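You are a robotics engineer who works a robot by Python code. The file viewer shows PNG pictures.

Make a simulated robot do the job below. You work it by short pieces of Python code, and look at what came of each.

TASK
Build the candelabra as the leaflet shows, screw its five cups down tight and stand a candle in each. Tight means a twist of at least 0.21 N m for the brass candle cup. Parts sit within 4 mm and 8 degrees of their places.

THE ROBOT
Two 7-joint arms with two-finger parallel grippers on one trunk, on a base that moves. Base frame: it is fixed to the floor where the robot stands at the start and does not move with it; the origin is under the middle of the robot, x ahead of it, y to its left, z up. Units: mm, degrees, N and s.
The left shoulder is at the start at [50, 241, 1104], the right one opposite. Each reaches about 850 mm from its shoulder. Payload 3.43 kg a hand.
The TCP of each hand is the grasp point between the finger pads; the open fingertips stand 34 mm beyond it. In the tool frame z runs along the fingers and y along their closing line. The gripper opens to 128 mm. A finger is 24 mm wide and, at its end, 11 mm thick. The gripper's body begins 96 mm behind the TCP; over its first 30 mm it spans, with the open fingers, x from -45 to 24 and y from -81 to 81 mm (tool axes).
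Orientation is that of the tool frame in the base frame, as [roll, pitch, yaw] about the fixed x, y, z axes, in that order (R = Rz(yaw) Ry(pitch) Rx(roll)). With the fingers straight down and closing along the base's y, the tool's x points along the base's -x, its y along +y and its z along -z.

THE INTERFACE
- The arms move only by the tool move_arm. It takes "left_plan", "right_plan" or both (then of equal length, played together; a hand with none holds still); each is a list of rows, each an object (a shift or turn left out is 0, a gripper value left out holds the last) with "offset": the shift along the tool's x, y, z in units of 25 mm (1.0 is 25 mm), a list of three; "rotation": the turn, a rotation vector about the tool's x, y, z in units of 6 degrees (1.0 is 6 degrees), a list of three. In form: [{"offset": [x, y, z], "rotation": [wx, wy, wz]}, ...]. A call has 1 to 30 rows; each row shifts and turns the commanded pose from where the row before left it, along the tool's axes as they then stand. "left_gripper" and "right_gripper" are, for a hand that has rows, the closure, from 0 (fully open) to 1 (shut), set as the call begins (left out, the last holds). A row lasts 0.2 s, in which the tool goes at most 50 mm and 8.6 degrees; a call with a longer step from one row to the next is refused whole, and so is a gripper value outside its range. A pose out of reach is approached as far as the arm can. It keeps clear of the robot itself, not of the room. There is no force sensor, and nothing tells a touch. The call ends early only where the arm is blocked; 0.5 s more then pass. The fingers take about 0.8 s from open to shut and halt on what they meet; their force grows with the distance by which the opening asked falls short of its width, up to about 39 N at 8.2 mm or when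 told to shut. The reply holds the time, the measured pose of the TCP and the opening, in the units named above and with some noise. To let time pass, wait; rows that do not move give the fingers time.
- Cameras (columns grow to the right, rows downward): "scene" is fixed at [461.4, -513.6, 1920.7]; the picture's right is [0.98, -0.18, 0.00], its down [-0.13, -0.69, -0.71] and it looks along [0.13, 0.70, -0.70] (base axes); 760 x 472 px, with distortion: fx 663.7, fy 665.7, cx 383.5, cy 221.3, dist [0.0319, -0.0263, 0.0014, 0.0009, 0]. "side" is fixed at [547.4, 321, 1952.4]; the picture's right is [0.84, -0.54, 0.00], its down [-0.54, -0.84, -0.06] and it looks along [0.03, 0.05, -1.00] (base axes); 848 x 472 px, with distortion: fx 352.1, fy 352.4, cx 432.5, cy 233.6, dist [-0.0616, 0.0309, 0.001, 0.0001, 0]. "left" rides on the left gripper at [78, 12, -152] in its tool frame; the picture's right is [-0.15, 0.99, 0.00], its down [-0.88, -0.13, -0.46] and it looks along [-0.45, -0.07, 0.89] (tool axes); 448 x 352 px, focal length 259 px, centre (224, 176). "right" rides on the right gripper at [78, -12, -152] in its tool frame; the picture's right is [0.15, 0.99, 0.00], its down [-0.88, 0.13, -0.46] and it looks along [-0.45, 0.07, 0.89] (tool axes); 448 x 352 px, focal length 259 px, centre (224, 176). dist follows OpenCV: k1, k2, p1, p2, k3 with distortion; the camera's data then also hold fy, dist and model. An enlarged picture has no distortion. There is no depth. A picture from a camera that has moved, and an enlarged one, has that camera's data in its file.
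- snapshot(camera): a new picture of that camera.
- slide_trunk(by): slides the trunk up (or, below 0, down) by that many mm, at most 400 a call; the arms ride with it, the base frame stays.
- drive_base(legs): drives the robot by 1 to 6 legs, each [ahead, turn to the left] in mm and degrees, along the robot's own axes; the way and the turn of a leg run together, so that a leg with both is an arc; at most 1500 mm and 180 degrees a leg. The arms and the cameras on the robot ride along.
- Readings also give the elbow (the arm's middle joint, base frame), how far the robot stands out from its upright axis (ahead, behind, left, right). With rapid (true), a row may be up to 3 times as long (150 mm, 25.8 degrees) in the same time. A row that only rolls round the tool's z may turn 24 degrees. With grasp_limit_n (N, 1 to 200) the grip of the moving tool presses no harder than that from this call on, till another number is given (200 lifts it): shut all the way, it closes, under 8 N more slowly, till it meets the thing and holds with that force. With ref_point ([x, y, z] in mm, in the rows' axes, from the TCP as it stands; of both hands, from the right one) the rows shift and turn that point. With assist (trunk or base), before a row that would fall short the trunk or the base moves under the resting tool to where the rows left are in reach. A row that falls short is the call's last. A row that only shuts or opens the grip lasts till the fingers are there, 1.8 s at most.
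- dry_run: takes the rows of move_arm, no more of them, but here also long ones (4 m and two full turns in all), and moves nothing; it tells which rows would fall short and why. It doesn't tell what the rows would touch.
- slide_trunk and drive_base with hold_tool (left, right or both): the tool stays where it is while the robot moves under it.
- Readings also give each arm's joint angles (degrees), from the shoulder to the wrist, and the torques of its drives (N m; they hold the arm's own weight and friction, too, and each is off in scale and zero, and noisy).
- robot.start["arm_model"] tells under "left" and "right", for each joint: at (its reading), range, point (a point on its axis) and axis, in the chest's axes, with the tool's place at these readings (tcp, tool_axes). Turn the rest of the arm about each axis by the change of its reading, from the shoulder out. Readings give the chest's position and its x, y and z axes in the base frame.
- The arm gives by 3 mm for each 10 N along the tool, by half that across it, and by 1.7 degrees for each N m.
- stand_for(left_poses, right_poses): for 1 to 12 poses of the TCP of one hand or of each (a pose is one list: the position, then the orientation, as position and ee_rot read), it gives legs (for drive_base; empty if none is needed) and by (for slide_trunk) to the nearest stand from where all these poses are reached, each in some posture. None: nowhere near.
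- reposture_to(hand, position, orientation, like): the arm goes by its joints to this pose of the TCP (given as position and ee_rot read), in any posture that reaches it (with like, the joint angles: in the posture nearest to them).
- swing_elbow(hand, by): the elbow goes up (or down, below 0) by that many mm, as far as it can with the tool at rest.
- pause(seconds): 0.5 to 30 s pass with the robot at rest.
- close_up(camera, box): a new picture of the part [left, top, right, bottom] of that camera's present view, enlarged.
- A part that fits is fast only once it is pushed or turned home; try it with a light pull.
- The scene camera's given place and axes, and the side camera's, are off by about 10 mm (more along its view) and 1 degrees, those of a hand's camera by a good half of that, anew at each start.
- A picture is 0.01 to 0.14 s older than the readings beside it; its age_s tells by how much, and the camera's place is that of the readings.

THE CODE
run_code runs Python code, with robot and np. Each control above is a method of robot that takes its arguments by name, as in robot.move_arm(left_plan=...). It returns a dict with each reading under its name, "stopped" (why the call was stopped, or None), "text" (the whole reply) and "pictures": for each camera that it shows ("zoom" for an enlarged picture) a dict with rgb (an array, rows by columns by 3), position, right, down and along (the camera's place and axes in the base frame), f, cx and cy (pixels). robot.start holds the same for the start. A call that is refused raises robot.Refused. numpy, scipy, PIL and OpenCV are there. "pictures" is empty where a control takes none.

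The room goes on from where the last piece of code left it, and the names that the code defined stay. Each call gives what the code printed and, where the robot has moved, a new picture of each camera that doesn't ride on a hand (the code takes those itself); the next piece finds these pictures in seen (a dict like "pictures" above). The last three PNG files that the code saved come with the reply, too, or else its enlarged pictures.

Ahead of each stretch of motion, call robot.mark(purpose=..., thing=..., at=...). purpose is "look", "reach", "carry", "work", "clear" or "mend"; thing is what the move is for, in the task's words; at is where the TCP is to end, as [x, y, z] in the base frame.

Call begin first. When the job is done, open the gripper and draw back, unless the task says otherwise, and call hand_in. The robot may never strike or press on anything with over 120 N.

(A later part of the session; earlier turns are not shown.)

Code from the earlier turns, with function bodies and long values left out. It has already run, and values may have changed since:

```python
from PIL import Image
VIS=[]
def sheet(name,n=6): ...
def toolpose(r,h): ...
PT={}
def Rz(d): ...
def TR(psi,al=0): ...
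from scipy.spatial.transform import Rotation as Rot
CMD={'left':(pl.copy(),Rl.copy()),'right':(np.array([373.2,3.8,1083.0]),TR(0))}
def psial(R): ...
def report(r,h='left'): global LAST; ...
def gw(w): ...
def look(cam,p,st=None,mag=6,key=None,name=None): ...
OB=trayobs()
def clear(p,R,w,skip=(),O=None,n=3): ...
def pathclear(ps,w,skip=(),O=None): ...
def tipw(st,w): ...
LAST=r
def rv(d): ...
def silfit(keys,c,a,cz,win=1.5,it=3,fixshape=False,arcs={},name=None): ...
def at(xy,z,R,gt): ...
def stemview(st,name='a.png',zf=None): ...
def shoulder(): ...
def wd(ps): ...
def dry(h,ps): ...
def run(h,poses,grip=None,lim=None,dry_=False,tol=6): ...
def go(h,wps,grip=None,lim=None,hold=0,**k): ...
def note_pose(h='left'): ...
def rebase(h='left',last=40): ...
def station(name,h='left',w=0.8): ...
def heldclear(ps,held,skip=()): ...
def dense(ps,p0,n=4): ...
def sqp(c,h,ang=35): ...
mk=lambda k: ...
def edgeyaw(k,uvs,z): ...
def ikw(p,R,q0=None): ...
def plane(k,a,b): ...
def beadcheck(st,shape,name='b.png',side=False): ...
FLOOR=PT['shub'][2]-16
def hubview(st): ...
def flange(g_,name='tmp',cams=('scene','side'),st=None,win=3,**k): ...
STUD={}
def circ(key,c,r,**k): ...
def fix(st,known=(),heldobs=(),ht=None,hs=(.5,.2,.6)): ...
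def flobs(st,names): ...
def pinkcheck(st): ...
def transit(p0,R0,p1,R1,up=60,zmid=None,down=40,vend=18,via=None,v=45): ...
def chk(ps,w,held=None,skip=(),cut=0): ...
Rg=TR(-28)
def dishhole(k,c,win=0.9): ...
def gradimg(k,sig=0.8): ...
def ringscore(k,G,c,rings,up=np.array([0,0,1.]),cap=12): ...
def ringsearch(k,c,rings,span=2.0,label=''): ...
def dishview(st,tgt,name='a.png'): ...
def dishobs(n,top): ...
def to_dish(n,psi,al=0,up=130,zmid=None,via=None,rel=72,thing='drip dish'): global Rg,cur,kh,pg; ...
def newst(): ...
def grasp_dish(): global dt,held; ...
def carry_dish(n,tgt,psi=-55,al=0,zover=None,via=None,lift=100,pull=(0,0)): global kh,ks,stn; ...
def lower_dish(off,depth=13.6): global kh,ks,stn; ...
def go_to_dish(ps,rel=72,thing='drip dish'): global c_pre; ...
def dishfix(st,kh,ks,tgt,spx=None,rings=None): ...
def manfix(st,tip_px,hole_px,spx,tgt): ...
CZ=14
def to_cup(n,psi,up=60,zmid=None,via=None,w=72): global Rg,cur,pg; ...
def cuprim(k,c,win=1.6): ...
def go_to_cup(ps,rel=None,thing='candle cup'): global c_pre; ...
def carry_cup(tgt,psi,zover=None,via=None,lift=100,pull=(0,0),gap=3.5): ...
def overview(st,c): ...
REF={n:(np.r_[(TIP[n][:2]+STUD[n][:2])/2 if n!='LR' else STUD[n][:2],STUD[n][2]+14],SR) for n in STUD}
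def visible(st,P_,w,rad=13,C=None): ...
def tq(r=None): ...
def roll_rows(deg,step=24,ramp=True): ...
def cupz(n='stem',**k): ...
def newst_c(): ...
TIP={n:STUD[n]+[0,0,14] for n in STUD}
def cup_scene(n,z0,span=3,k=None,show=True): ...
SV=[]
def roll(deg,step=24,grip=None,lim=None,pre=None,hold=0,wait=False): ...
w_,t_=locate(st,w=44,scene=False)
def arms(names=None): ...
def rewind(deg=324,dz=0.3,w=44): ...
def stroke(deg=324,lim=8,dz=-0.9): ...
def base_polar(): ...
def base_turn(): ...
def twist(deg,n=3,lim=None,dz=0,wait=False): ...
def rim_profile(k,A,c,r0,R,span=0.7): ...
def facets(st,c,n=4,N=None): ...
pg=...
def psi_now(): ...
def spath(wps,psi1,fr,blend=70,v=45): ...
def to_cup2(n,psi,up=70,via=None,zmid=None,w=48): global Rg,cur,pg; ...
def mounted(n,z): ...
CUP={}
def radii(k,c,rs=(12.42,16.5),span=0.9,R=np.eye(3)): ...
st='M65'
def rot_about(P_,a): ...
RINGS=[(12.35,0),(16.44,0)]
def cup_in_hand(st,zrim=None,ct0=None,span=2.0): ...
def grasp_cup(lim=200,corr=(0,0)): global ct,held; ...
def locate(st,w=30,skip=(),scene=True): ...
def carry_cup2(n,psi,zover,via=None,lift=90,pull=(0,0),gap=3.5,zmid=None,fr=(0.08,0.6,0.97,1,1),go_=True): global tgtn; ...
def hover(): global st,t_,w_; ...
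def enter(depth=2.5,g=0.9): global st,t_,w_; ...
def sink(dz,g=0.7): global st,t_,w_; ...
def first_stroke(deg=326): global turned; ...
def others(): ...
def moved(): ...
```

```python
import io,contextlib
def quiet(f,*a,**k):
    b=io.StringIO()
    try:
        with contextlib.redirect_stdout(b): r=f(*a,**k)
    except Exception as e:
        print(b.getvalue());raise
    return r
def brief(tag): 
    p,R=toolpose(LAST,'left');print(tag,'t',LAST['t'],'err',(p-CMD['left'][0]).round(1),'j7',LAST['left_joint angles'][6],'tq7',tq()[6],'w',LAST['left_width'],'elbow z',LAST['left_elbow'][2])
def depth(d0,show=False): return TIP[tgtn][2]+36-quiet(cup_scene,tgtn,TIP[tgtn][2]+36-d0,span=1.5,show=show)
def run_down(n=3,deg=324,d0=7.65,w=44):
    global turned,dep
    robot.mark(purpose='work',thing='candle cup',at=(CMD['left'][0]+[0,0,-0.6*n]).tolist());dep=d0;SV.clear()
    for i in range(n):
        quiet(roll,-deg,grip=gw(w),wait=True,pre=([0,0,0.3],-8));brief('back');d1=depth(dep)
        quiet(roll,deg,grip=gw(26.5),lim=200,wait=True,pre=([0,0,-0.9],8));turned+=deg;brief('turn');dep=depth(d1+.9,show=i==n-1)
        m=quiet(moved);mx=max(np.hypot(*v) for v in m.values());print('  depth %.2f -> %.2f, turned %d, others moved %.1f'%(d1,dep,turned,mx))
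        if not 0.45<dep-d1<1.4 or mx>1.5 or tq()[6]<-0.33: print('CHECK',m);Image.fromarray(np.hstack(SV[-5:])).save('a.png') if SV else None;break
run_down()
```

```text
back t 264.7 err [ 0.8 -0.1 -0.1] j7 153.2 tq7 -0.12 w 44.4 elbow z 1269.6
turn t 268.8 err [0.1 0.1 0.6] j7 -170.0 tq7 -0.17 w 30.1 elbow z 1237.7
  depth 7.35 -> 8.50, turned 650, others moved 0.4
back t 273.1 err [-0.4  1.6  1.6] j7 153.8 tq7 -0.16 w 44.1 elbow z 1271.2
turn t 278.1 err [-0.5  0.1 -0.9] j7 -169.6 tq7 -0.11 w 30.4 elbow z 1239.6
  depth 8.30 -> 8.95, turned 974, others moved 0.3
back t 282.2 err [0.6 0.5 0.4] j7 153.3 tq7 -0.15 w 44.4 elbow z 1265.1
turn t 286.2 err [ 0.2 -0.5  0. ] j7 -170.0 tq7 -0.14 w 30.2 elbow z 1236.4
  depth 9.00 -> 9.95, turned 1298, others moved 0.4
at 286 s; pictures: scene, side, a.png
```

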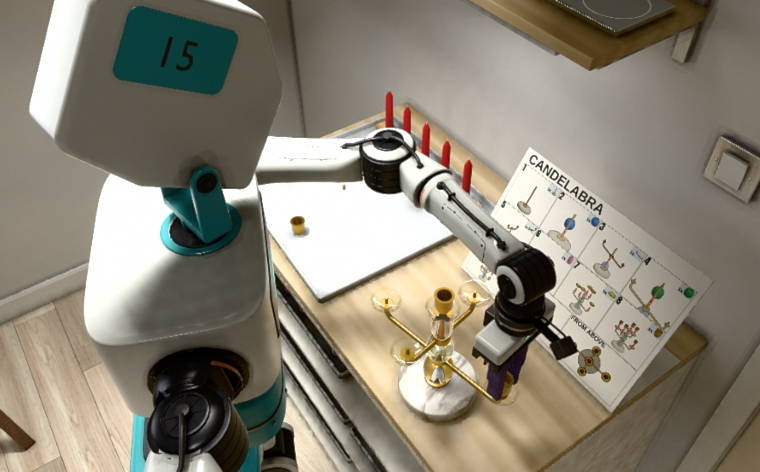

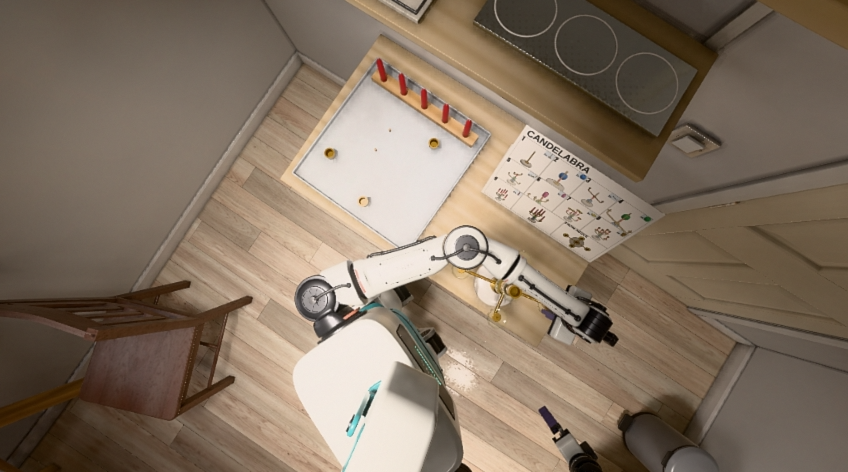

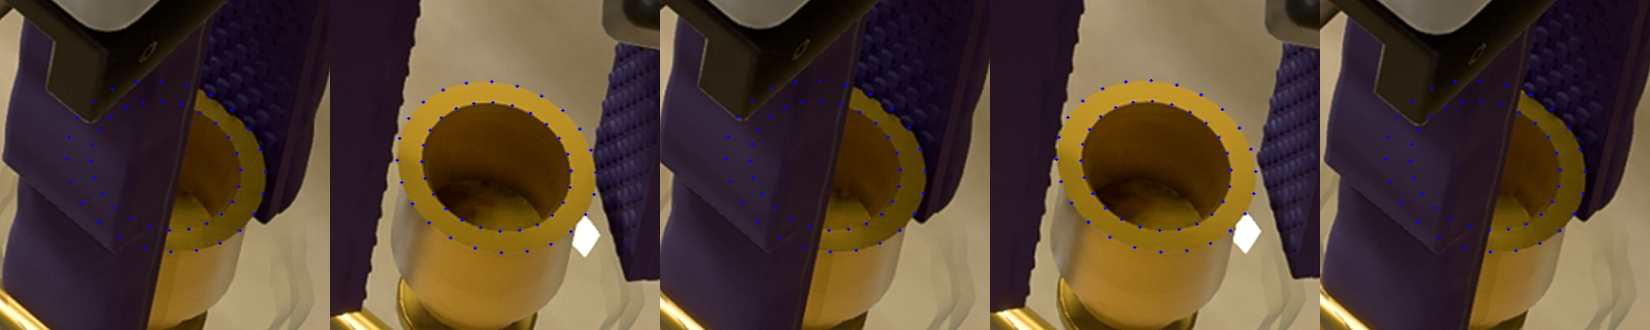

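```python
def tw(deg,n=None,**k):
    global turned
    n=n or int(np.ceil(deg/8.0));quiet(twist,deg,n,**k);turned+=deg
    p,R=toolpose(LAST,'left');e=np.degrees(Rot.from_matrix(R@CMD['left'][1].T).as_rotvec())[2]
    m=quiet(moved);print('turned',turned,'t',LAST['t'],'j7',LAST['left_joint angles'][6],'twist %.2f'%(-0.12-tq()[6]),'lag %.2f'%e,'others',m);return -0.12-tq()[6]
robot.mark(purpose='work',thing='candle cup',at=(CMD['left'][0]+[0,0,-0.5]).tolist())
quiet(roll,-300,grip=gw(44),wait=True,pre=([0,0,0.3],-8));brief('back');print(depth(9.9))
quiet(roll,84,grip=1.0,lim=200,wait=True,pre=([0,0,-0.8],8));turned+=84;brief('turn')
st=newst_c();cc=np.r_[TIP[tgtn][:2],TIP[tgtn][2]+36-10.1];facets(st,cc,N=32)
T=-0.12-tq()[6]
while T<0.2 and turned<1560: T=tw(24)
st=newst_c();facets(st,cc,N=32);base_turn();Image.fromarray(SV[-1]).save('a.png');SV.clear()
```

```text
back t 289.9 err [-0.2 -0.5  0. ] j7 129.7 tq7 -0.1 w 44.1 elbow z 1264.3
9.75
turn t 291.9 err [ 0.  -0.5  0.5] j7 45.7 tq7 -0.18 w 29.5 elbow z 1252.4
M71 st-cmd [ 0.26 -0.27  0.51]
12.42 [(32, 0.011, 0.53)]
16.5 [(32, 0.024, -0.6)]
turned 1406 t 292.8 j7 22.1 twist 0.11 lag 0.31 others {'LL': [0.0, 0.4], 'SF': [0.2, 0.1], 'SN': [0.0, -0.2], 'stem': [0.2, -0.1]}
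turned 1430 t 293.8 j7 -1.6 twist 0.18 lag 0.41 others {'LL': [0.2, 0.5], 'SF': [0.0, -0.4], 'SN': [0.0, -0.2], 'stem': [0.2, 0.0]}
turned 1454 t 294.8 j7 -25.8 twist 0.21 lag 0.21 others {'LL': [0.2, 0.5], 'SF': [0.1, 0.3], 'SN': [0.0, -0.2], 'stem': [0.2, 0.0]}
M72 st-cmd [-0.21 -0.59  1.34]
12.42 [(32, 0.02, -0.67)]
16.5 [(32, 0.017, -0.64)]
base turned 0.00 deg (corr 0.99)
at 295 s; pictures: scene, side, a.png
```

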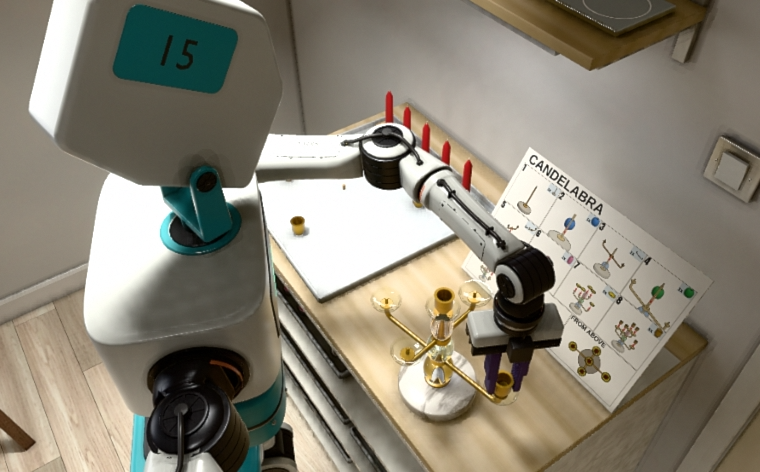

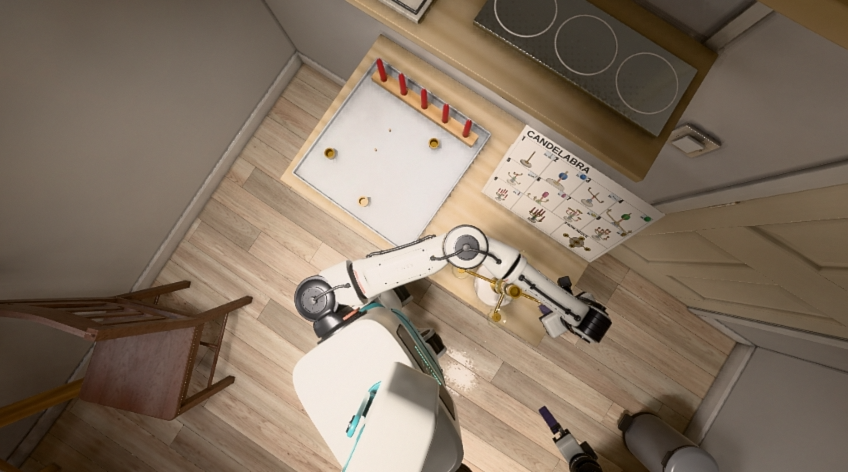

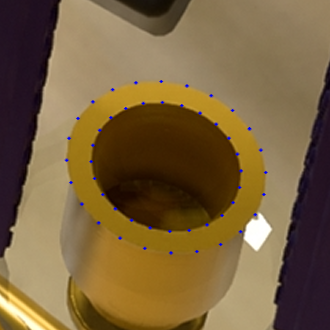

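```python
T=tw(56)
if T<0.36: T=tw(21)
st=newst_c();facets(st,cc,N=32);base_turn();print(depth(10.4,show=True))
```

```text
turned 1510 t 296.5 j7 -81.7 twist 0.33 lag 0.61 others {'LL': [0.4, 0.7], 'SF': [0.0, -0.8], 'SN': [-0.1, 0.0], 'stem': [0.2, 0.0]}
turned 1531 t 297.6 j7 -102.6 twist 0.31 lag 0.71 others {'LL': [0.8, 0.9], 'SF': [0.6, -0.4], 'SN': [-0.2, 0.2], 'stem': [0.2, -0.1]}
M73 st-cmd [-0.19 -0.35  0.98]
12.42 [(32, 0.012, 2.19)]
16.5 [(32, 0.023, 1.89)]
base turned 0.00 deg (corr 0.99)
11.449999999999932
at 298 s; pictures: scene, side, a.png
```

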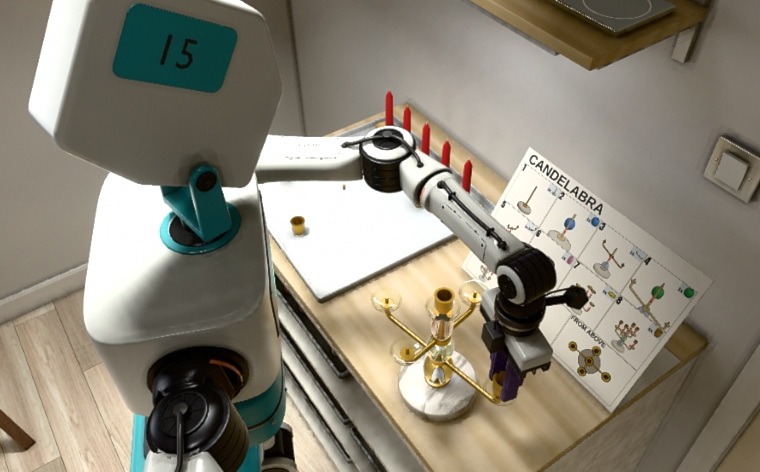

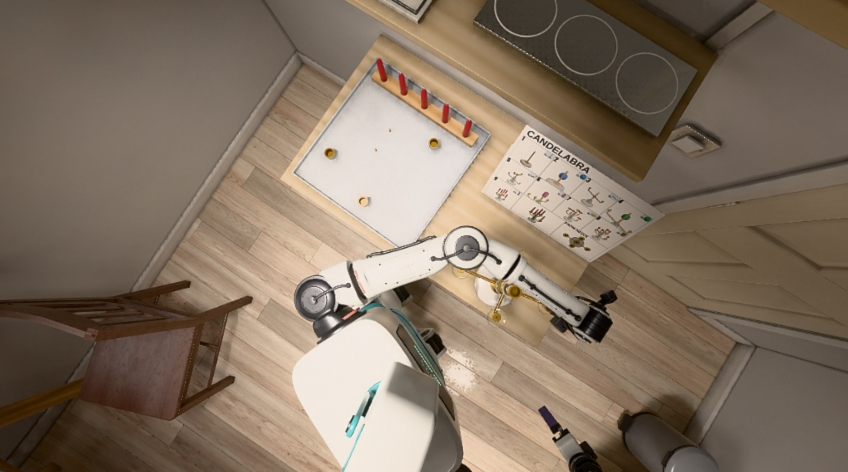

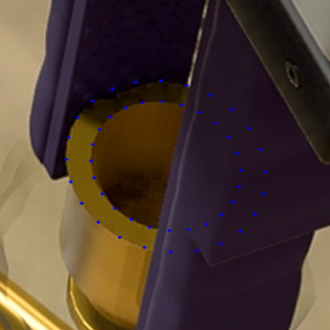

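```python
mounted('LR',TIP['LR'][2]+36-10.45)
def to_cup2(n,psi,up=70,via=None,zmid=None,w=48,fr=(0.12,0.58,0.98,1),pre=40,show=True):
    global Rg,pg,cur
    cur=n;Rg=TR(psi);pg=np.r_[PT[n][:2],FLOOR+CZ+34];print(clear(pg,Rg,48,[n]))
    p0,R0=CMD['left'];a=p0+[0,0,up];b=pg+[0,0,34];b2=b+[0,0,pre];m=(a+b2)/2;m[2]=a[2]-20 if zmid is None else zmid
    if via is not None: m[:2]=via
    ps=spath([(a,),(m,),(b2,),(b,18)],psi,fr);chk(ps,w,skip=['stem']);print('later',pathclear(dense(ps[3:],ps[2]),w,['stem',n]))
    if show: print([(p.round(0).tolist(),round(psial(R)[0])) for p,R in ps])
    return ps
print(psi_now())
ps=to_cup2('cup4',5,up=95,via=(760,260),zmid=1100,fr=(0.1,0.5,0.99,1),pre=55)
```

```text
-171.00567597264956
[(26.8, 'c4', 'box'), (43.0, 'rack', 'fing'), (45.8, 'c3', 'body')]
28 rows (446, 556) [(6.9, 'cuponLR', 'fing'), (7.0, 'dishLR', 'fing'), (14.0, 'cup4', 'fing'), (16.5, 'dishC', 'fing')]  every row is in reach
later [(16.5, 'dishC', 'fing'), (23.9, 'cuponstem', 'fing'), (31.2, 'pink', 'fing'), (37.3, 'short', 'fing')]
[([746.0, 26.0, 1011.0], -169), ([746.0, 26.0, 1032.0], -166), ([746.0, 27.0, 1064.0], -159), ([747.0, 41.0, 1089.0], -152), ([748.0, 59.0, 1097.0], -144), ([749.0, 83.0, 1098.0], -136), ([751.0, 109.0, 1098.0], -128), ([752.0, 135.0, 1099.0], -121), ([754.0, 161.0, 1099.0], -113), ([756.0, 187.0, 1099.0], -105), ([757.0, 213.0, 1099.0], -97), ([758.0, 238.0, 1097.0], -89), ([758.0, 265.0, 1092.0], -82), ([758.0, 297.0, 1084.0], -74), ([757.0, 329.0, 1073.0], -66), ([756.0, 361.0, 1061.0], -58), ([754.0, 393.0, 1048.0], -51), ([753.0, 424.0, 1036.0], -43), ([751.0, 456.0, 1023.0], -35), ([750.0, 488.0, 1011.0], -27), ([749.0, 520.0, 999.0], -20), ([747.0, 552.0, 986.0], -12), ([746.0, 582.0, 974.0], -4), ([745.0, 602.0, 963.0], 1), ([745.0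, 610.0, 950.0], 4), ([745.0, 613.0, 933.0], 4), ([745.0, 613.0, 916.0], 5), ([745.0, 613.0, 907.0], 5)]
at 298 s; pictures: scene, side
```

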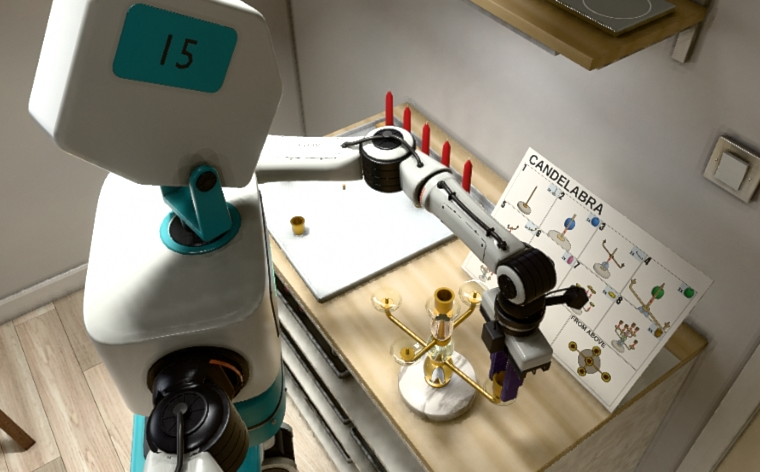

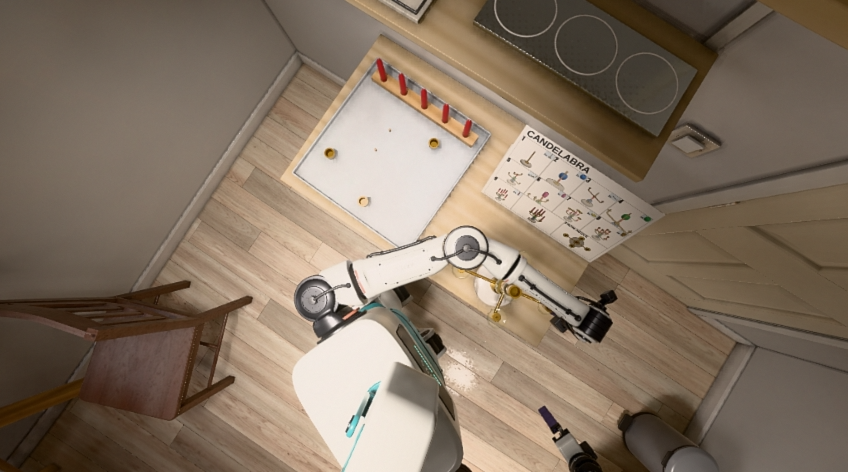

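```python
ps=to_cup2('cup4',5,up=100,via=(785,240),zmid=1110,fr=(0.1,0.5,0.99,1),pre=55,show=False)
go_to_cup(ps,rel=48)
print(depth(10.45));SV.clear();REF['LR']=(CUP['LR'].copy(),RINGS);moved();base_turn()
```

```text
[(26.8, 'c4', 'box'), (43.0, 'rack', 'fing'), (45.8, 'c3', 'body')]
28 rows (459, 557) [(6.9, 'cuponLR', 'fing'), (7.1, 'dishLR', 'fing'), (14.0, 'cup4', 'fing'), (19.0, 'long', 'fing')]  every row is in reach
later [(29.4, 'dishC', 'fing'), (35.9, 'cuponstem', 'fing'), (40.2, 'c4', 'box'), (44.2, 'pink', 'fing')]
t 298.3 stop None p [ 746.2   25.  1003. ] psi/al [-171.     0.2   -0. ] err [ 0.41 -0.87  0.35] [-0.02  0.2   0.01] w 48.0
  q [93.2, -11.1, -91.8, 58.0, 94.1, -89.7, -103.1] tq [14.78, -0.46, 5.35, -0.17, 0.0, -0.03, -0.17] elbow [614.3, 294.1, 1238.8] chest [267.7, 125.4, 1224.9]
t 304.4 stop None p [743.4 612.5 906.6] psi/al [ 4.8 -0.1  0.1] err [-1.14 -0.3  -0.66] [ 0.09  0.11 -0.2 ] w 48.0
  q [88.1, 65.9, -101.0, 77.7, 91.9, -77.5, 15.4] tq [10.85, -0.73, 6.14, -0.36, 0.03, 0.04, -0.15] elbow [452.4, 646.8, 1208.9] chest [269.9, 125.2, 1216.2]
M74 rebase [-0.02  0.1  -0.08 -0.    0.01 -0.  ] st-cmd [-0.89  0.13 -0.36]
cup found at [0.55 0.45 0.  ]
11.550000000000068
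moved {'LL': [0.7, 0.7], 'LR': [-0.7, -0.6], 'SF': [0.4, -0.1], 'SN': [0.1, 0.7], 'stem': [0.2, 0.0]}
base turned 0.00 deg (corr 0.99)
at 304 s; pictures: scene, side, a.png
```

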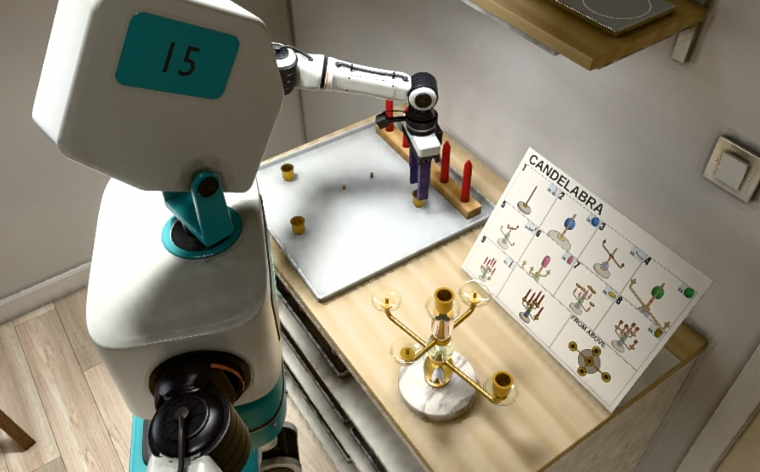

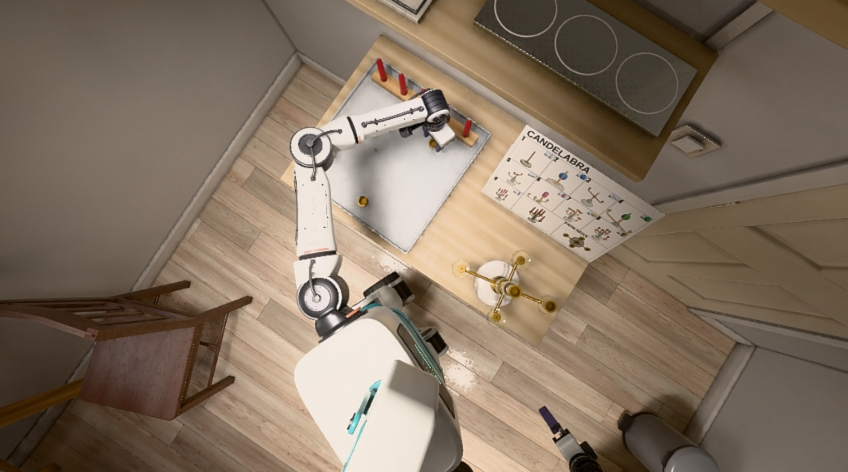

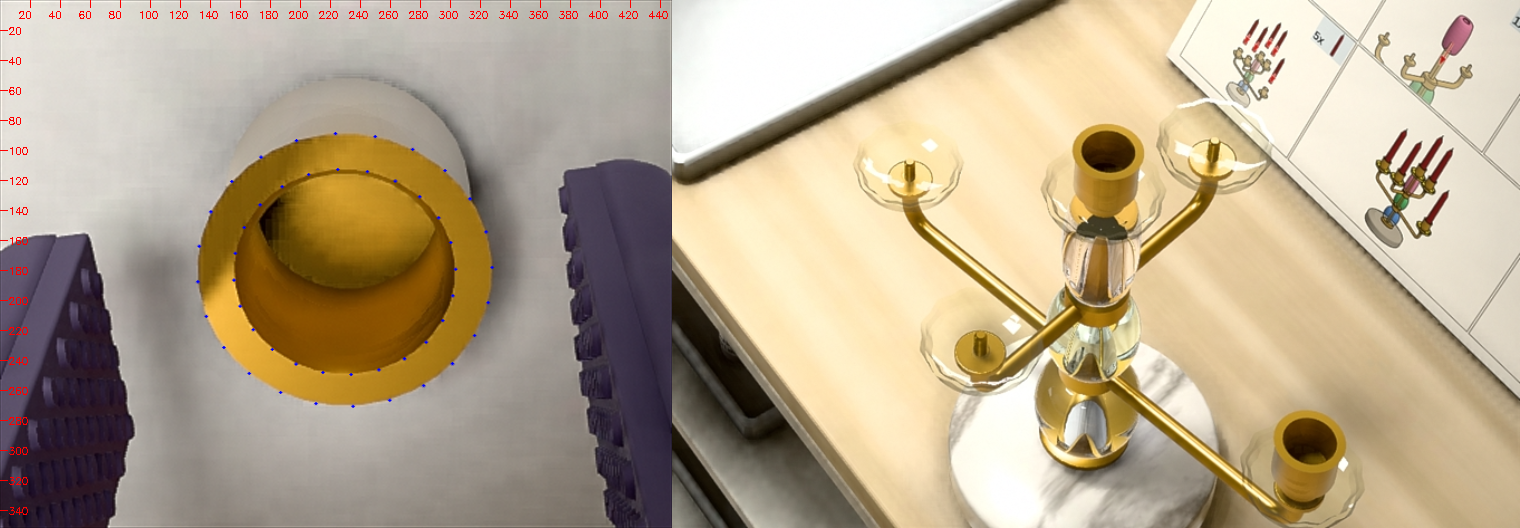

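```python
def turn_model(al,ash):
    for n,a in (('LL',al),('LR',al),('SF',ash),('SN',ash)):
        STUD[n]=rot_about(STUD[n],a);REF[n]=(rot_about(REF[n][0],a),REF[n][1]);TIP[n]=rot_about(TIP[n],a);OB['dish'+n]=rot_about(OB['dish'+n],a)
        if n in CUP: CUP[n]=rot_about(CUP[n],a);OB['cupon'+n]=rot_about(OB['cupon'+n],a)
    OB['long']=rot_about(OB['long'],al);OB['short']=rot_about(OB['short'],ash)
turn_model(-0.38,-0.2);tgtn=None;moved()
grasp_cup(lim=20,corr=(0,0))
```

```text
moved {'LL': [-0.2, 0.1], 'LR': [-0.0, -0.1], 'SF': [0.2, -0.7], 'SN': [0.2, 0.5], 'stem': [0.2, 0.0]}
t 305.4 stop None p [745.3 612.1 874.1] psi/al [ 4.8 -0.1  0. ] err [-0.68 -1.02  0.84] [-0.01  0.1  -0.2 ] w 48.0
  q [83.9, 64.2, -101.3, 75.3, 91.7, -73.2, 14.8] tq [11.76, 0.27, 5.78, 0.07, -0.07, 0.03, -0.08] elbow [458.6, 642.5, 1197.1] chest [269.9, 125.3, 1216.2]
M75 rebase [-0.06 -0.03  0.04  0.    0.01 -0.  ] st-cmd [-0.46 -0.73  0.37]
radii 12.3 16.36 tool by reading [ 0.72  0.29 12.53] with size [ 0.51  0.25 12.99]
before closing [ 0.51  0.25 12.99]
t 306.8 stop None p [745.4 611.9 874.1] psi/al [ 4.8 -0.1  0. ] err [-0.52 -1.19  0.8 ] [-0.01  0.09 -0.2 ] w 29.4
  q [83.9, 64.2, -101.3, 75.3, 91.7, -73.2, 14.8] tq [11.73, 0.43, 5.92, -0.03, 0.01, -0.04, -0.13] elbow [458.6, 642.5, 1197.1] chest [269.9, 125.3, 1216.2]
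M76 rebase [ 0.   -0.12 -0.   -0.    0.01 -0.01] st-cmd [-0.37 -0.76  0.35]
radii 12.38 16.48 tool by reading [ 0.36 -0.1  12.51] with size [ 0.48 -0.07 12.26]
ct [ 0.48 -0.07 12.26] w 29.4
at 307 s; pictures: scene, side, a.png
```

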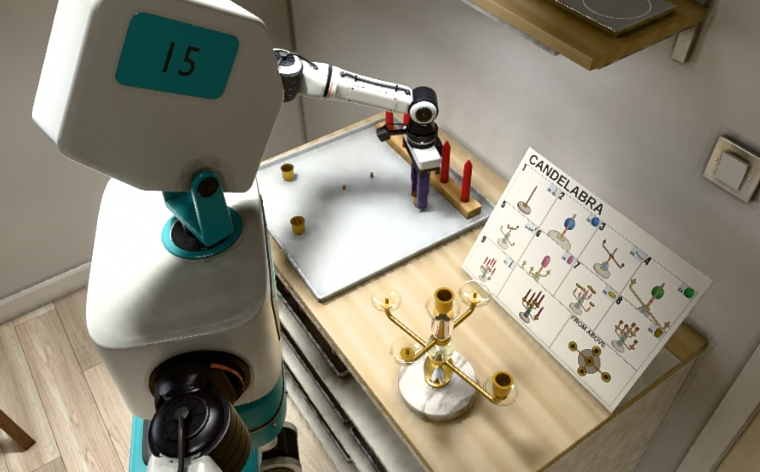

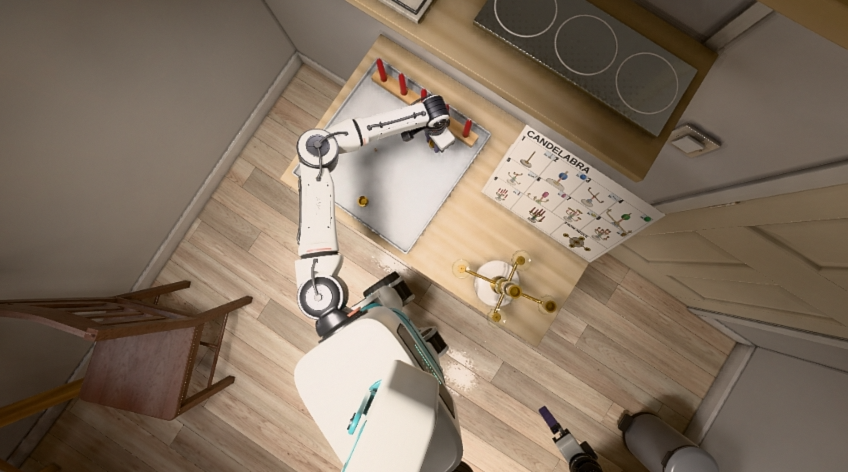

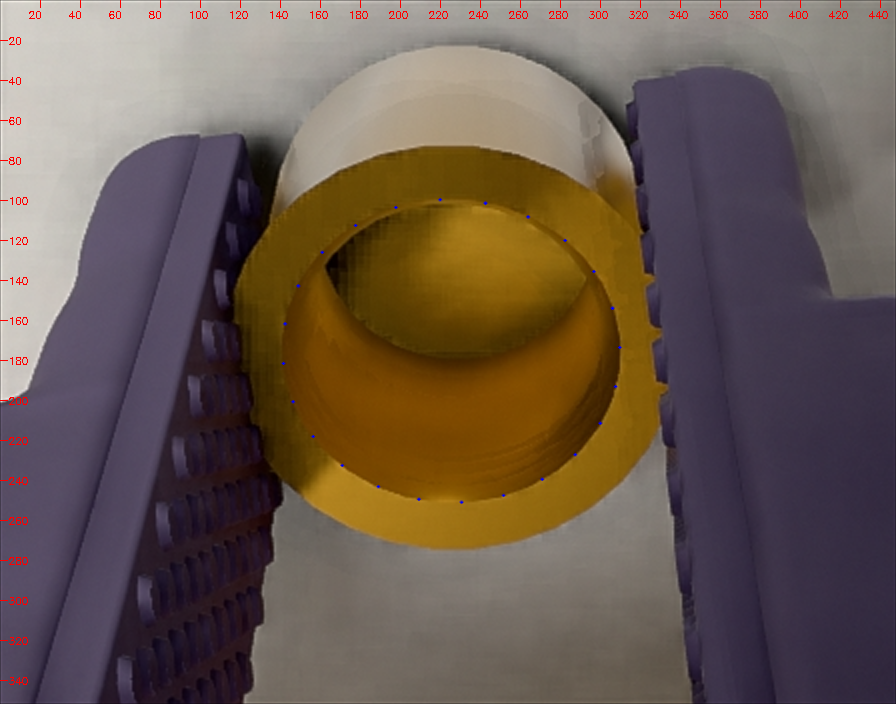

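```python
turn_model(0,-0.2)
carry_cup2('SF',90,1112,via=(745,360),zmid=1085,pull=(-4,-8),fr=(0.03,0.6,0.98,1,1),go_=False)
for ps_ in range(90,-250,-30):
    p=np.r_[TIP['SF'][:2],TIP['SF'][2]-11+36+13];print(ps_,clear(p,TR(ps_),44,skip=['dishSF','short']))
```

```text
19 rows (439, 505) [(18.9, 'short', 'fing'), (19.8, 'dishSF', 'fing'), (22.7, 'dishC', 'fing'), (25.7, 'c4', 'box')] [(28.6, 'short'), (30.5, 'dishSF'), (37.3, 'dishC'), (47.6, 'pink')] every row is in reach
[([746.0, 612.0, 882.0], 5), ([745.0, 610.0, 902.0], 6), ([743.0, 606.0, 936.0], 7), ([742.0, 585.0, 970.0], 11), ([743.0, 549.0, 991.0], 19), ([743.0, 511.0, 1010.0], 26), ([744.0, 472.0, 1029.0], 34), ([744.0, 434.0, 1048.0], 41), ([744.0, 395.0, 1067.0], 49), ([744.0, 355.0, 1082.0], 57), ([744.0, 314.0, 1092.0], 64), ([743.0, 271.0, 1098.0], 72), ([741.0, 229.0, 1104.0], 79), ([740.0, 193.0, 1110.0], 86), ([740.0, 177.0, 1102.0], 89), ([740.0, 177.0, 1091.0], 90), ([740.0, 177.0, 1083.0], 90), ([740.0, 177.0, 1077.0], 90), ([740.0, 177.0, 1077.0], 90)]
90 [(15.4, 'dishC', 'fing'), (26.7, 'pink', 'fing'), (27.9, 'cuponstem', 'fing')]
60 [(31.3, 'dishC', 'fing'), (42.1, 'pink', 'fing'), (43.8, 'cuponstem', 'fing')]
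30 [(42.2, 'dishC', 'fing'), (52.9, 'pink', 'fing'), (54.7, 'cuponstem', 'fing')]
0 [(27.7, 'dishC', 'fing'), (38.3, 'pink', 'fing'), (39.9, 'cuponstem', 'fing')]
-30 [(14.0, 'dishC', 'fing'), (25.2, 'pink', 'fing'), (26.3, 'cuponstem', 'fing')]
-60 [(15.1, 'dishC', 'fing'), (26.4, 'pink', 'fing'), (27.6, 'cuponstem', 'fing')]
-90 [(15.4, 'dishC', 'fing'), (26.7, 'pink', 'fing'), (27.9, 'cuponstem', 'fing')]
-120 [(31.3, 'dishC', 'fing'), (42.1, 'pink', 'fing'), (43.8, 'cuponstem', 'fing')]
-150 [(42.2, 'dishC', 'fing'), (52.9, 'pink', 'fing'), (54.7, 'cuponstem', 'fing')]
-180 [(27.7, 'dishC', 'fing'), (38.3, 'pink', 'fing'), (39.9, 'cuponstem', 'fing')]
-210 [(14.0, 'dishC', 'fing'), (25.2, 'pink', 'fing'), (26.3, 'cuponstem', 'fing')]
-240 [(15.1, 'dishC', 'fing'), (26.4, 'pink', 'fing'), (27.6, 'cuponstem', 'fing')]
at 307 s; pictures: scene, side
```

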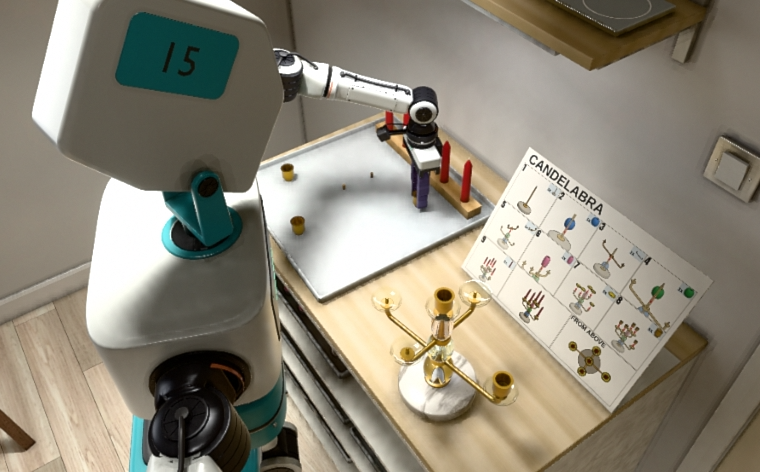

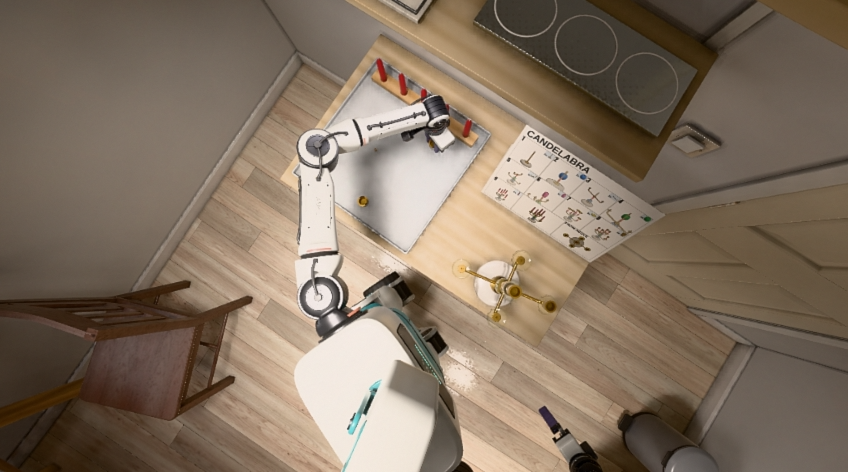

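```python
carry_cup2('SF',90,1112,via=(745,360),zmid=1085,pull=(-4,-8),fr=(0.03,0.6,0.98,1,1))
hover()
def flange_check():
    P_=STUD[tgtn]
    for cam in('scene','left'):
        k=look(cam,P_,st);q=ringsearch(k,P_,[(11.5,0),(12,-.5)],span=2.0,label='fl');print(cam,'flange',(q-P_)[:2])
    sheet('c.png',2)
flange_check()
```

```text
19 rows (439, 505) [(18.9, 'short', 'fing'), (19.8, 'dishSF', 'fing'), (22.7, 'dishC', 'fing'), (25.7, 'c4', 'box')] [(28.6, 'short'), (30.5, 'dishSF'), (37.3, 'dishC'), (47.6, 'pink')] every row is in reach
t 310.8 stop None p [ 738.5  178.  1076.5] psi/al [90.1 -0.2 -0.2] err [-1.51  0.57 -0.51] [-0.2 -0.2  0.1] w 29.4
  q [106.2, 17.0, -94.7, 85.6, 105.2, -91.1, 157.1] tq [14.93, 0.52, 6.14, -1.38, -0.04, 0.02, -0.08] elbow [602.7, 446.5, 1298.3] chest [268.4, 125.9, 1218.1]
M77 rebase [-0.14  0.09  0.01 -0.01 -0.01 -0.  ] st-cmd [-0.64  0.42 -0.29]
fix [-0.19 -1.31  0.17  0.04 -0.03  0.02] res [[-0.02, 0.03], [-0.01, -0.14], [0.01, 0.01], [0.06, 0.09]]
cup rim at [ 739.15  176.12 1064.7 ] tool [ 0.49 -0.06 12.21]
foot above tip 3.45 off [-0.94 -0.83]
scene flange [0.4 0.5]
left flange [ 0.2  -0.85]
at 311 s; pictures: scene, side, b.png, a.png, c.png
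```

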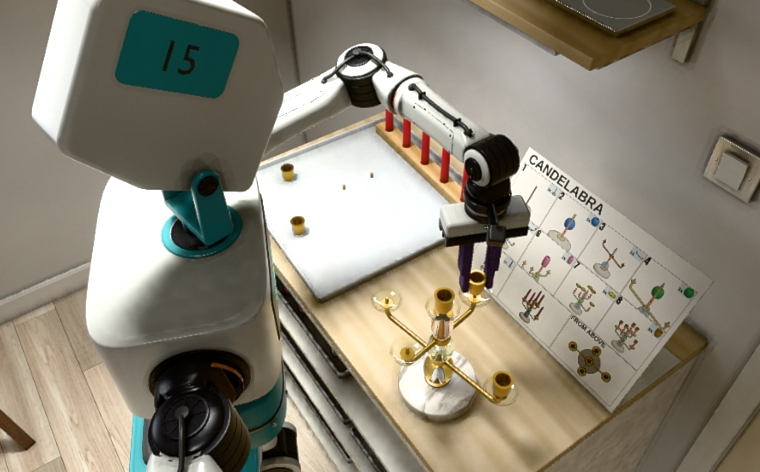

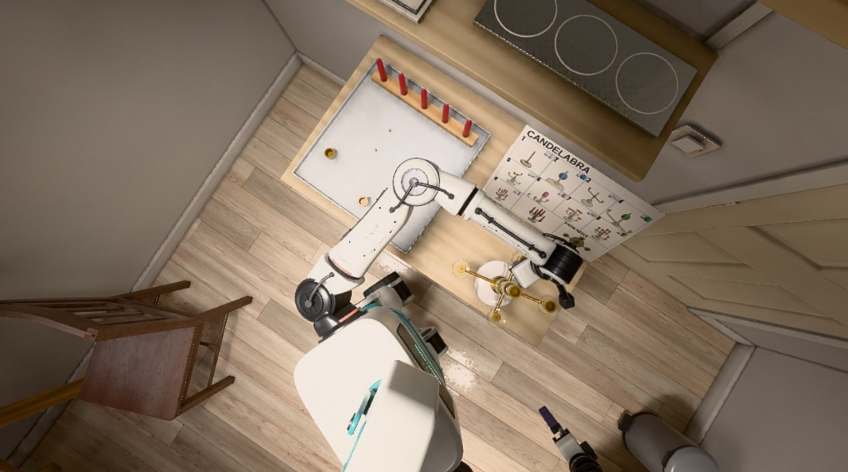

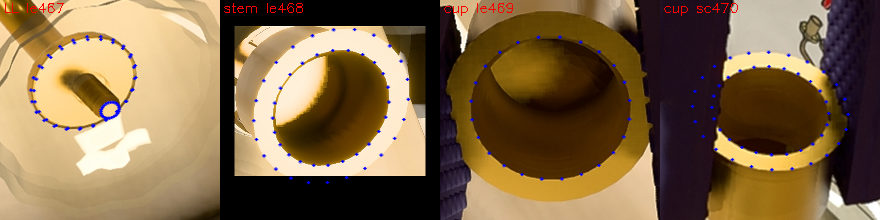

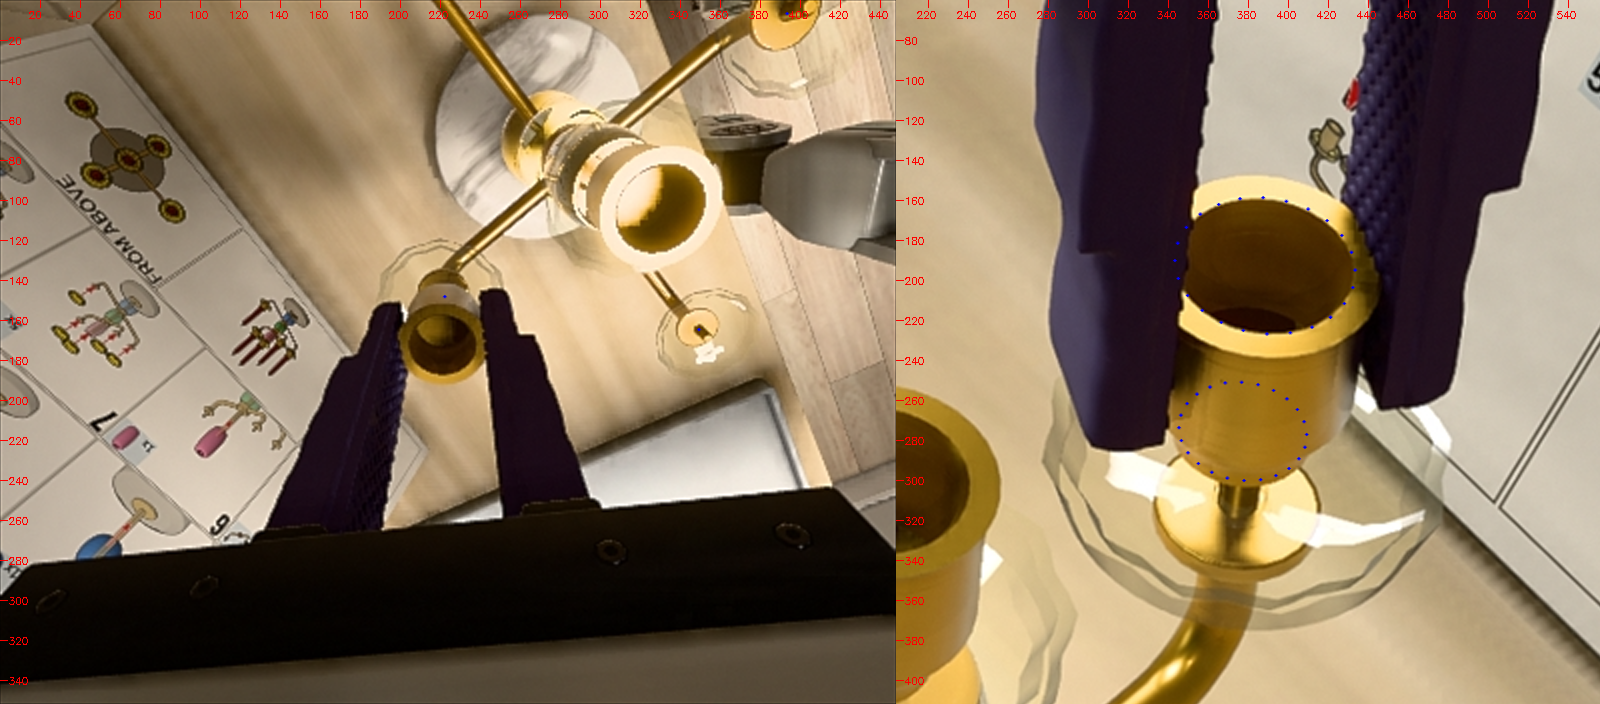

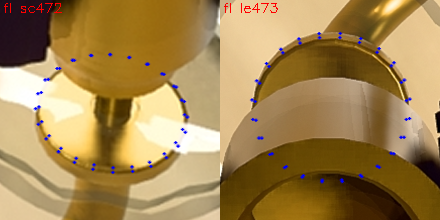

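```python
enter(4.0,g=1.0)
```

```text
t 311.6 stop None p [ 740.3  178.5 1069.6] psi/al [90.1 -0.1 -0.4] err [-0.51  0.16  0.03] [-0.09 -0.39  0.1 ] w 29.4
  q [105.5, 17.2, -95.0, 85.9, 104.5, -90.5, 157.1] tq [14.28, 0.4, 5.9, -0.96, 0.11, 0.01, -0.07] elbow [606.0, 446.7, 1299.2] chest [268.4, 125.9, 1218.1]
M78 st-cmd [-0.39  0.16  0.51]
fix [-0.65 -1.18  0.1   0.06  0.05  0.01] res [[0.04, 0.06], [-0.02, -0.07], [0.0, -0.01], [-0.0, -0.04]]
cup rim at [ 739.91  176.86 1057.89] tool [ 0.47 -0.08 12.3 ]
foot below tip 3.36 off [-0.17 -0.09]
at 312 s; pictures: scene, side, b.png
```

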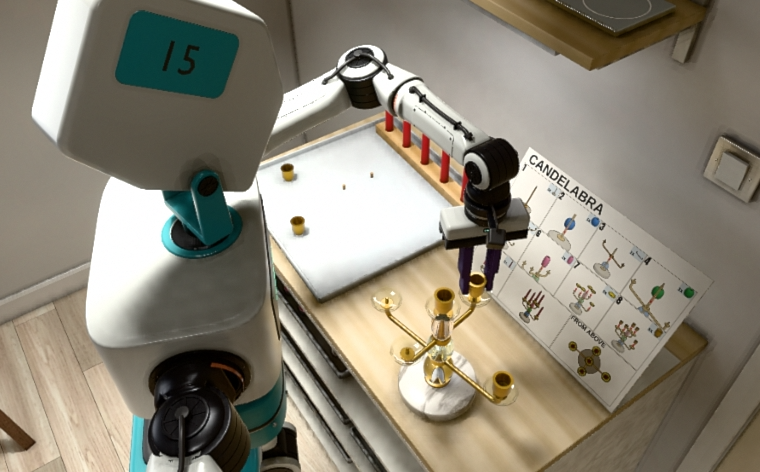

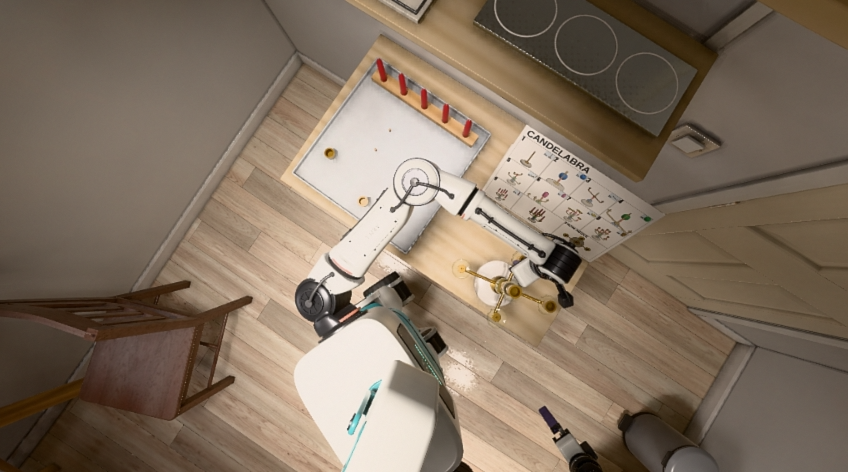

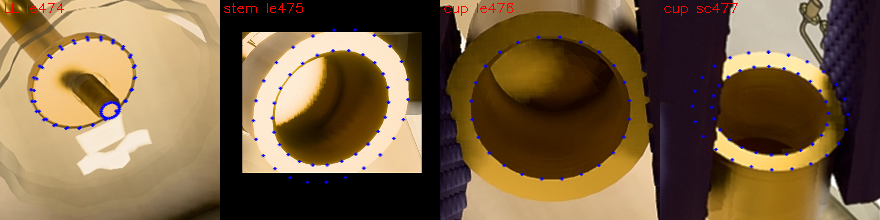

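```python
def first_stroke(deg=324):
    global turned
    p0,R0=CMD['left'];d=(R0@np.r_[t_[:2],0])[:2]+0.7*(TIP[tgtn][:2]-w_[:2]);dz=-(7.0+1.1-(TIP[tgtn][2]-w_[2]+36))
    robot.mark(purpose='work',thing='candle cup',at=(p0+[*d,dz]).tolist())
    quiet(roll,deg,pre=([*d,dz],3));turned=deg;brief('turn')
first_stroke();d=depth(7.6);m=moved();print(d)
assert 7.0<d<8.3 and max(np.hypot(*v) for v in m.values())<1.5
run_down(d0=d)
```

```text
turn t 314.9 err [-0.3 -0.9  0.6] j7 -165.3 tq7 -0.18 w 29.4 elbow z 1245.5
moved {'LL': [0.1, 0.4], 'LR': [-0.2, -0.2], 'SN': [0.4, 0.5], 'stem': [0.1, 0.0]}
7.5
back t 319.0 err [ 0.4  0.8 -0. ] j7 157.1 tq7 -0.1 w 44.8 elbow z 1295.7
turn t 323.0 err [-0.   0.8  0.2] j7 -165.6 tq7 -0.18 w 30.3 elbow z 1243.8
  depth 7.30 -> 8.35, turned 648, others moved 0.6
back t 327.1 err [ 0.5  0.6 -0.1] j7 157.1 tq7 -0.09 w 44.0 elbow z 1296.2
turn t 331.1 err [-0.6 -0.   0.5] j7 -165.7 tq7 -0.22 w 30.3 elbow z 1246.7
  depth 8.05 -> 9.05, turned 972, others moved 0.7
back t 335.2 err [ 0.1 -0.8  0.5] j7 156.9 tq7 -0.14 w 44.6 elbow z 1292.9
turn t 339.0 err [ 1.3 -1.3  1.8] j7 -165.6 tq7 -0.17 w 29.8 elbow z 1246.7
  depth 9.05 -> 9.70, turned 1296, others moved 0.6
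at 339 s; pictures: scene, side, a.png
```

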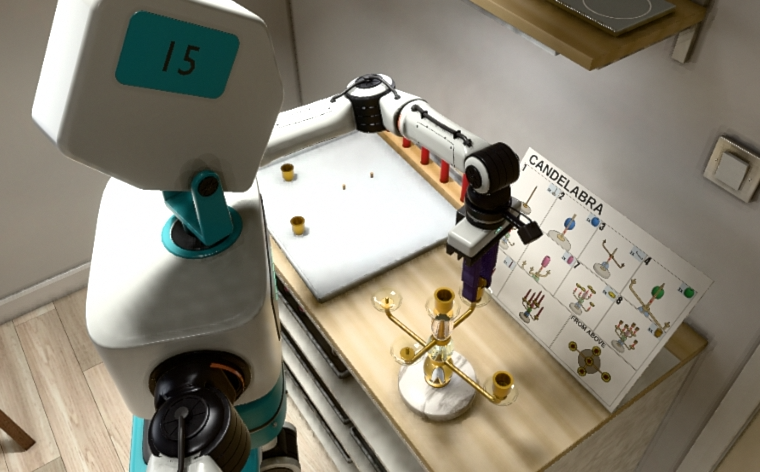

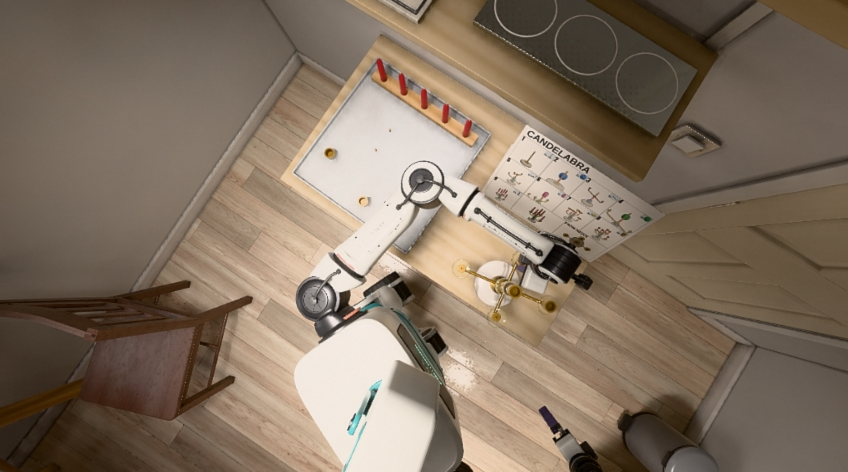

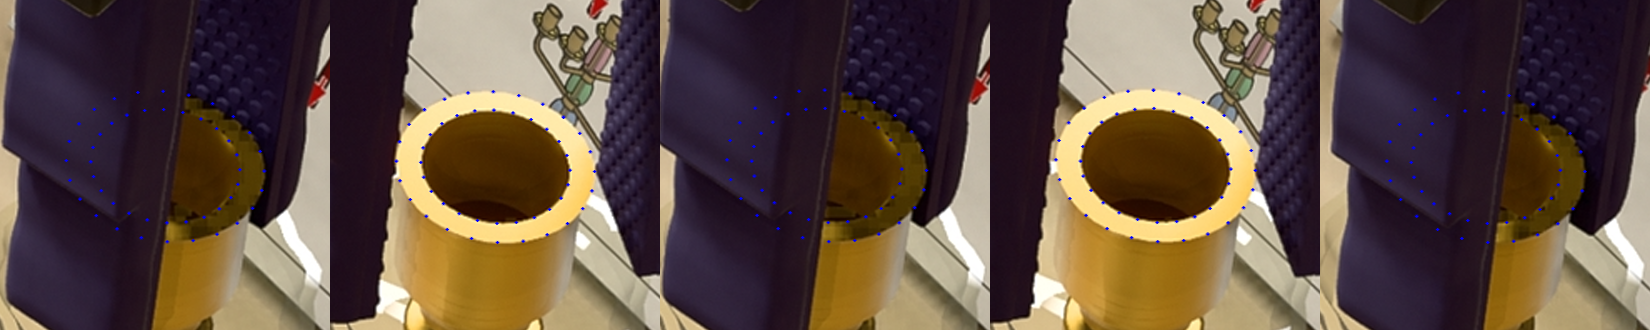

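```python
def tighten(back=290,first=1482):
    global turned
    robot.mark(purpose='work',thing='candle cup',at=(CMD['left'][0]+[0,0,-0.5]).tolist())
    quiet(roll,-back,grip=gw(44),wait=True,pre=([0,0,0.3],-8));brief('back');print('depth',depth(9.8))
    deg=first-turned;al=[8];slow=[14,10,8,8,8,8];rest=deg-8-sum(slow);n=int(np.ceil(rest/24));al+=[rest/n]*n+slow
    p,R=CMD['left'];rows=[{}]+[{'offset':[0,0,0.8/25 if i==0 else 0],'rotation':[0,0,float(a/6)]} for i,a in enumerate(al)]
    t=robot.dry_run(left_plan=rows)['text'];assert t.startswith('every row'),t
    r=robot.move_arm(left_plan=rows,left_gripper=1.0,grasp_limit_n=200);CMD['left']=(p+R@[0,0,.8],R@Rz(deg));quiet(report,r);turned+=deg;brief('turn');assert not r['stopped']
    T=-0.12-tq()[6];print('turned',turned,'twist %.2f'%T)
    st=quiet(newst_c);cc=np.r_[TIP[tgtn][:2],TIP[tgtn][2]+36-10.3];facets(st,cc,N=32)
    room=LAST['left_joint angles'][6]+169
    T2=tw(float(np.clip((0.375-(T+0.27)/2)/0.0021,24,min(room,80))))
    st=quiet(newst_c);facets(st,cc,N=32);base_turn();Image.fromarray(SV[-1]).save('a.png');SV.clear()
tighten()
```

```text
back t 342.8 err [-0.  -0.5  1.3] j7 123.3 tq7 -0.08 w 44.8 elbow z 1286.4
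depth 9.599999999999909
turn t 346.4 err [-0.7 -1.2  1.5] j7 -61.3 tq7 -0.37 w 29.5 elbow z 1250.5
turned 1482 twist 0.25
12.42 [(32, 0.009, -5.33)]
16.5 [(32, 0.015, -5.17)]
turned 1536.7619047619048 t 348.1 j7 -115.7 twist 0.47 lag 0.86 others {'LL': [0.5, 0.8], 'LR': [-0.4, -0.2], 'SN': [0.2, 1.0], 'stem': [0.1, 0.2]}
12.42 [(32, 0.021, -5.11)]
16.5 [(32, 0.015, -4.92)]
base turned -0.25 deg (corr 0.99)
at 348 s; pictures: scene, side, a.png
```

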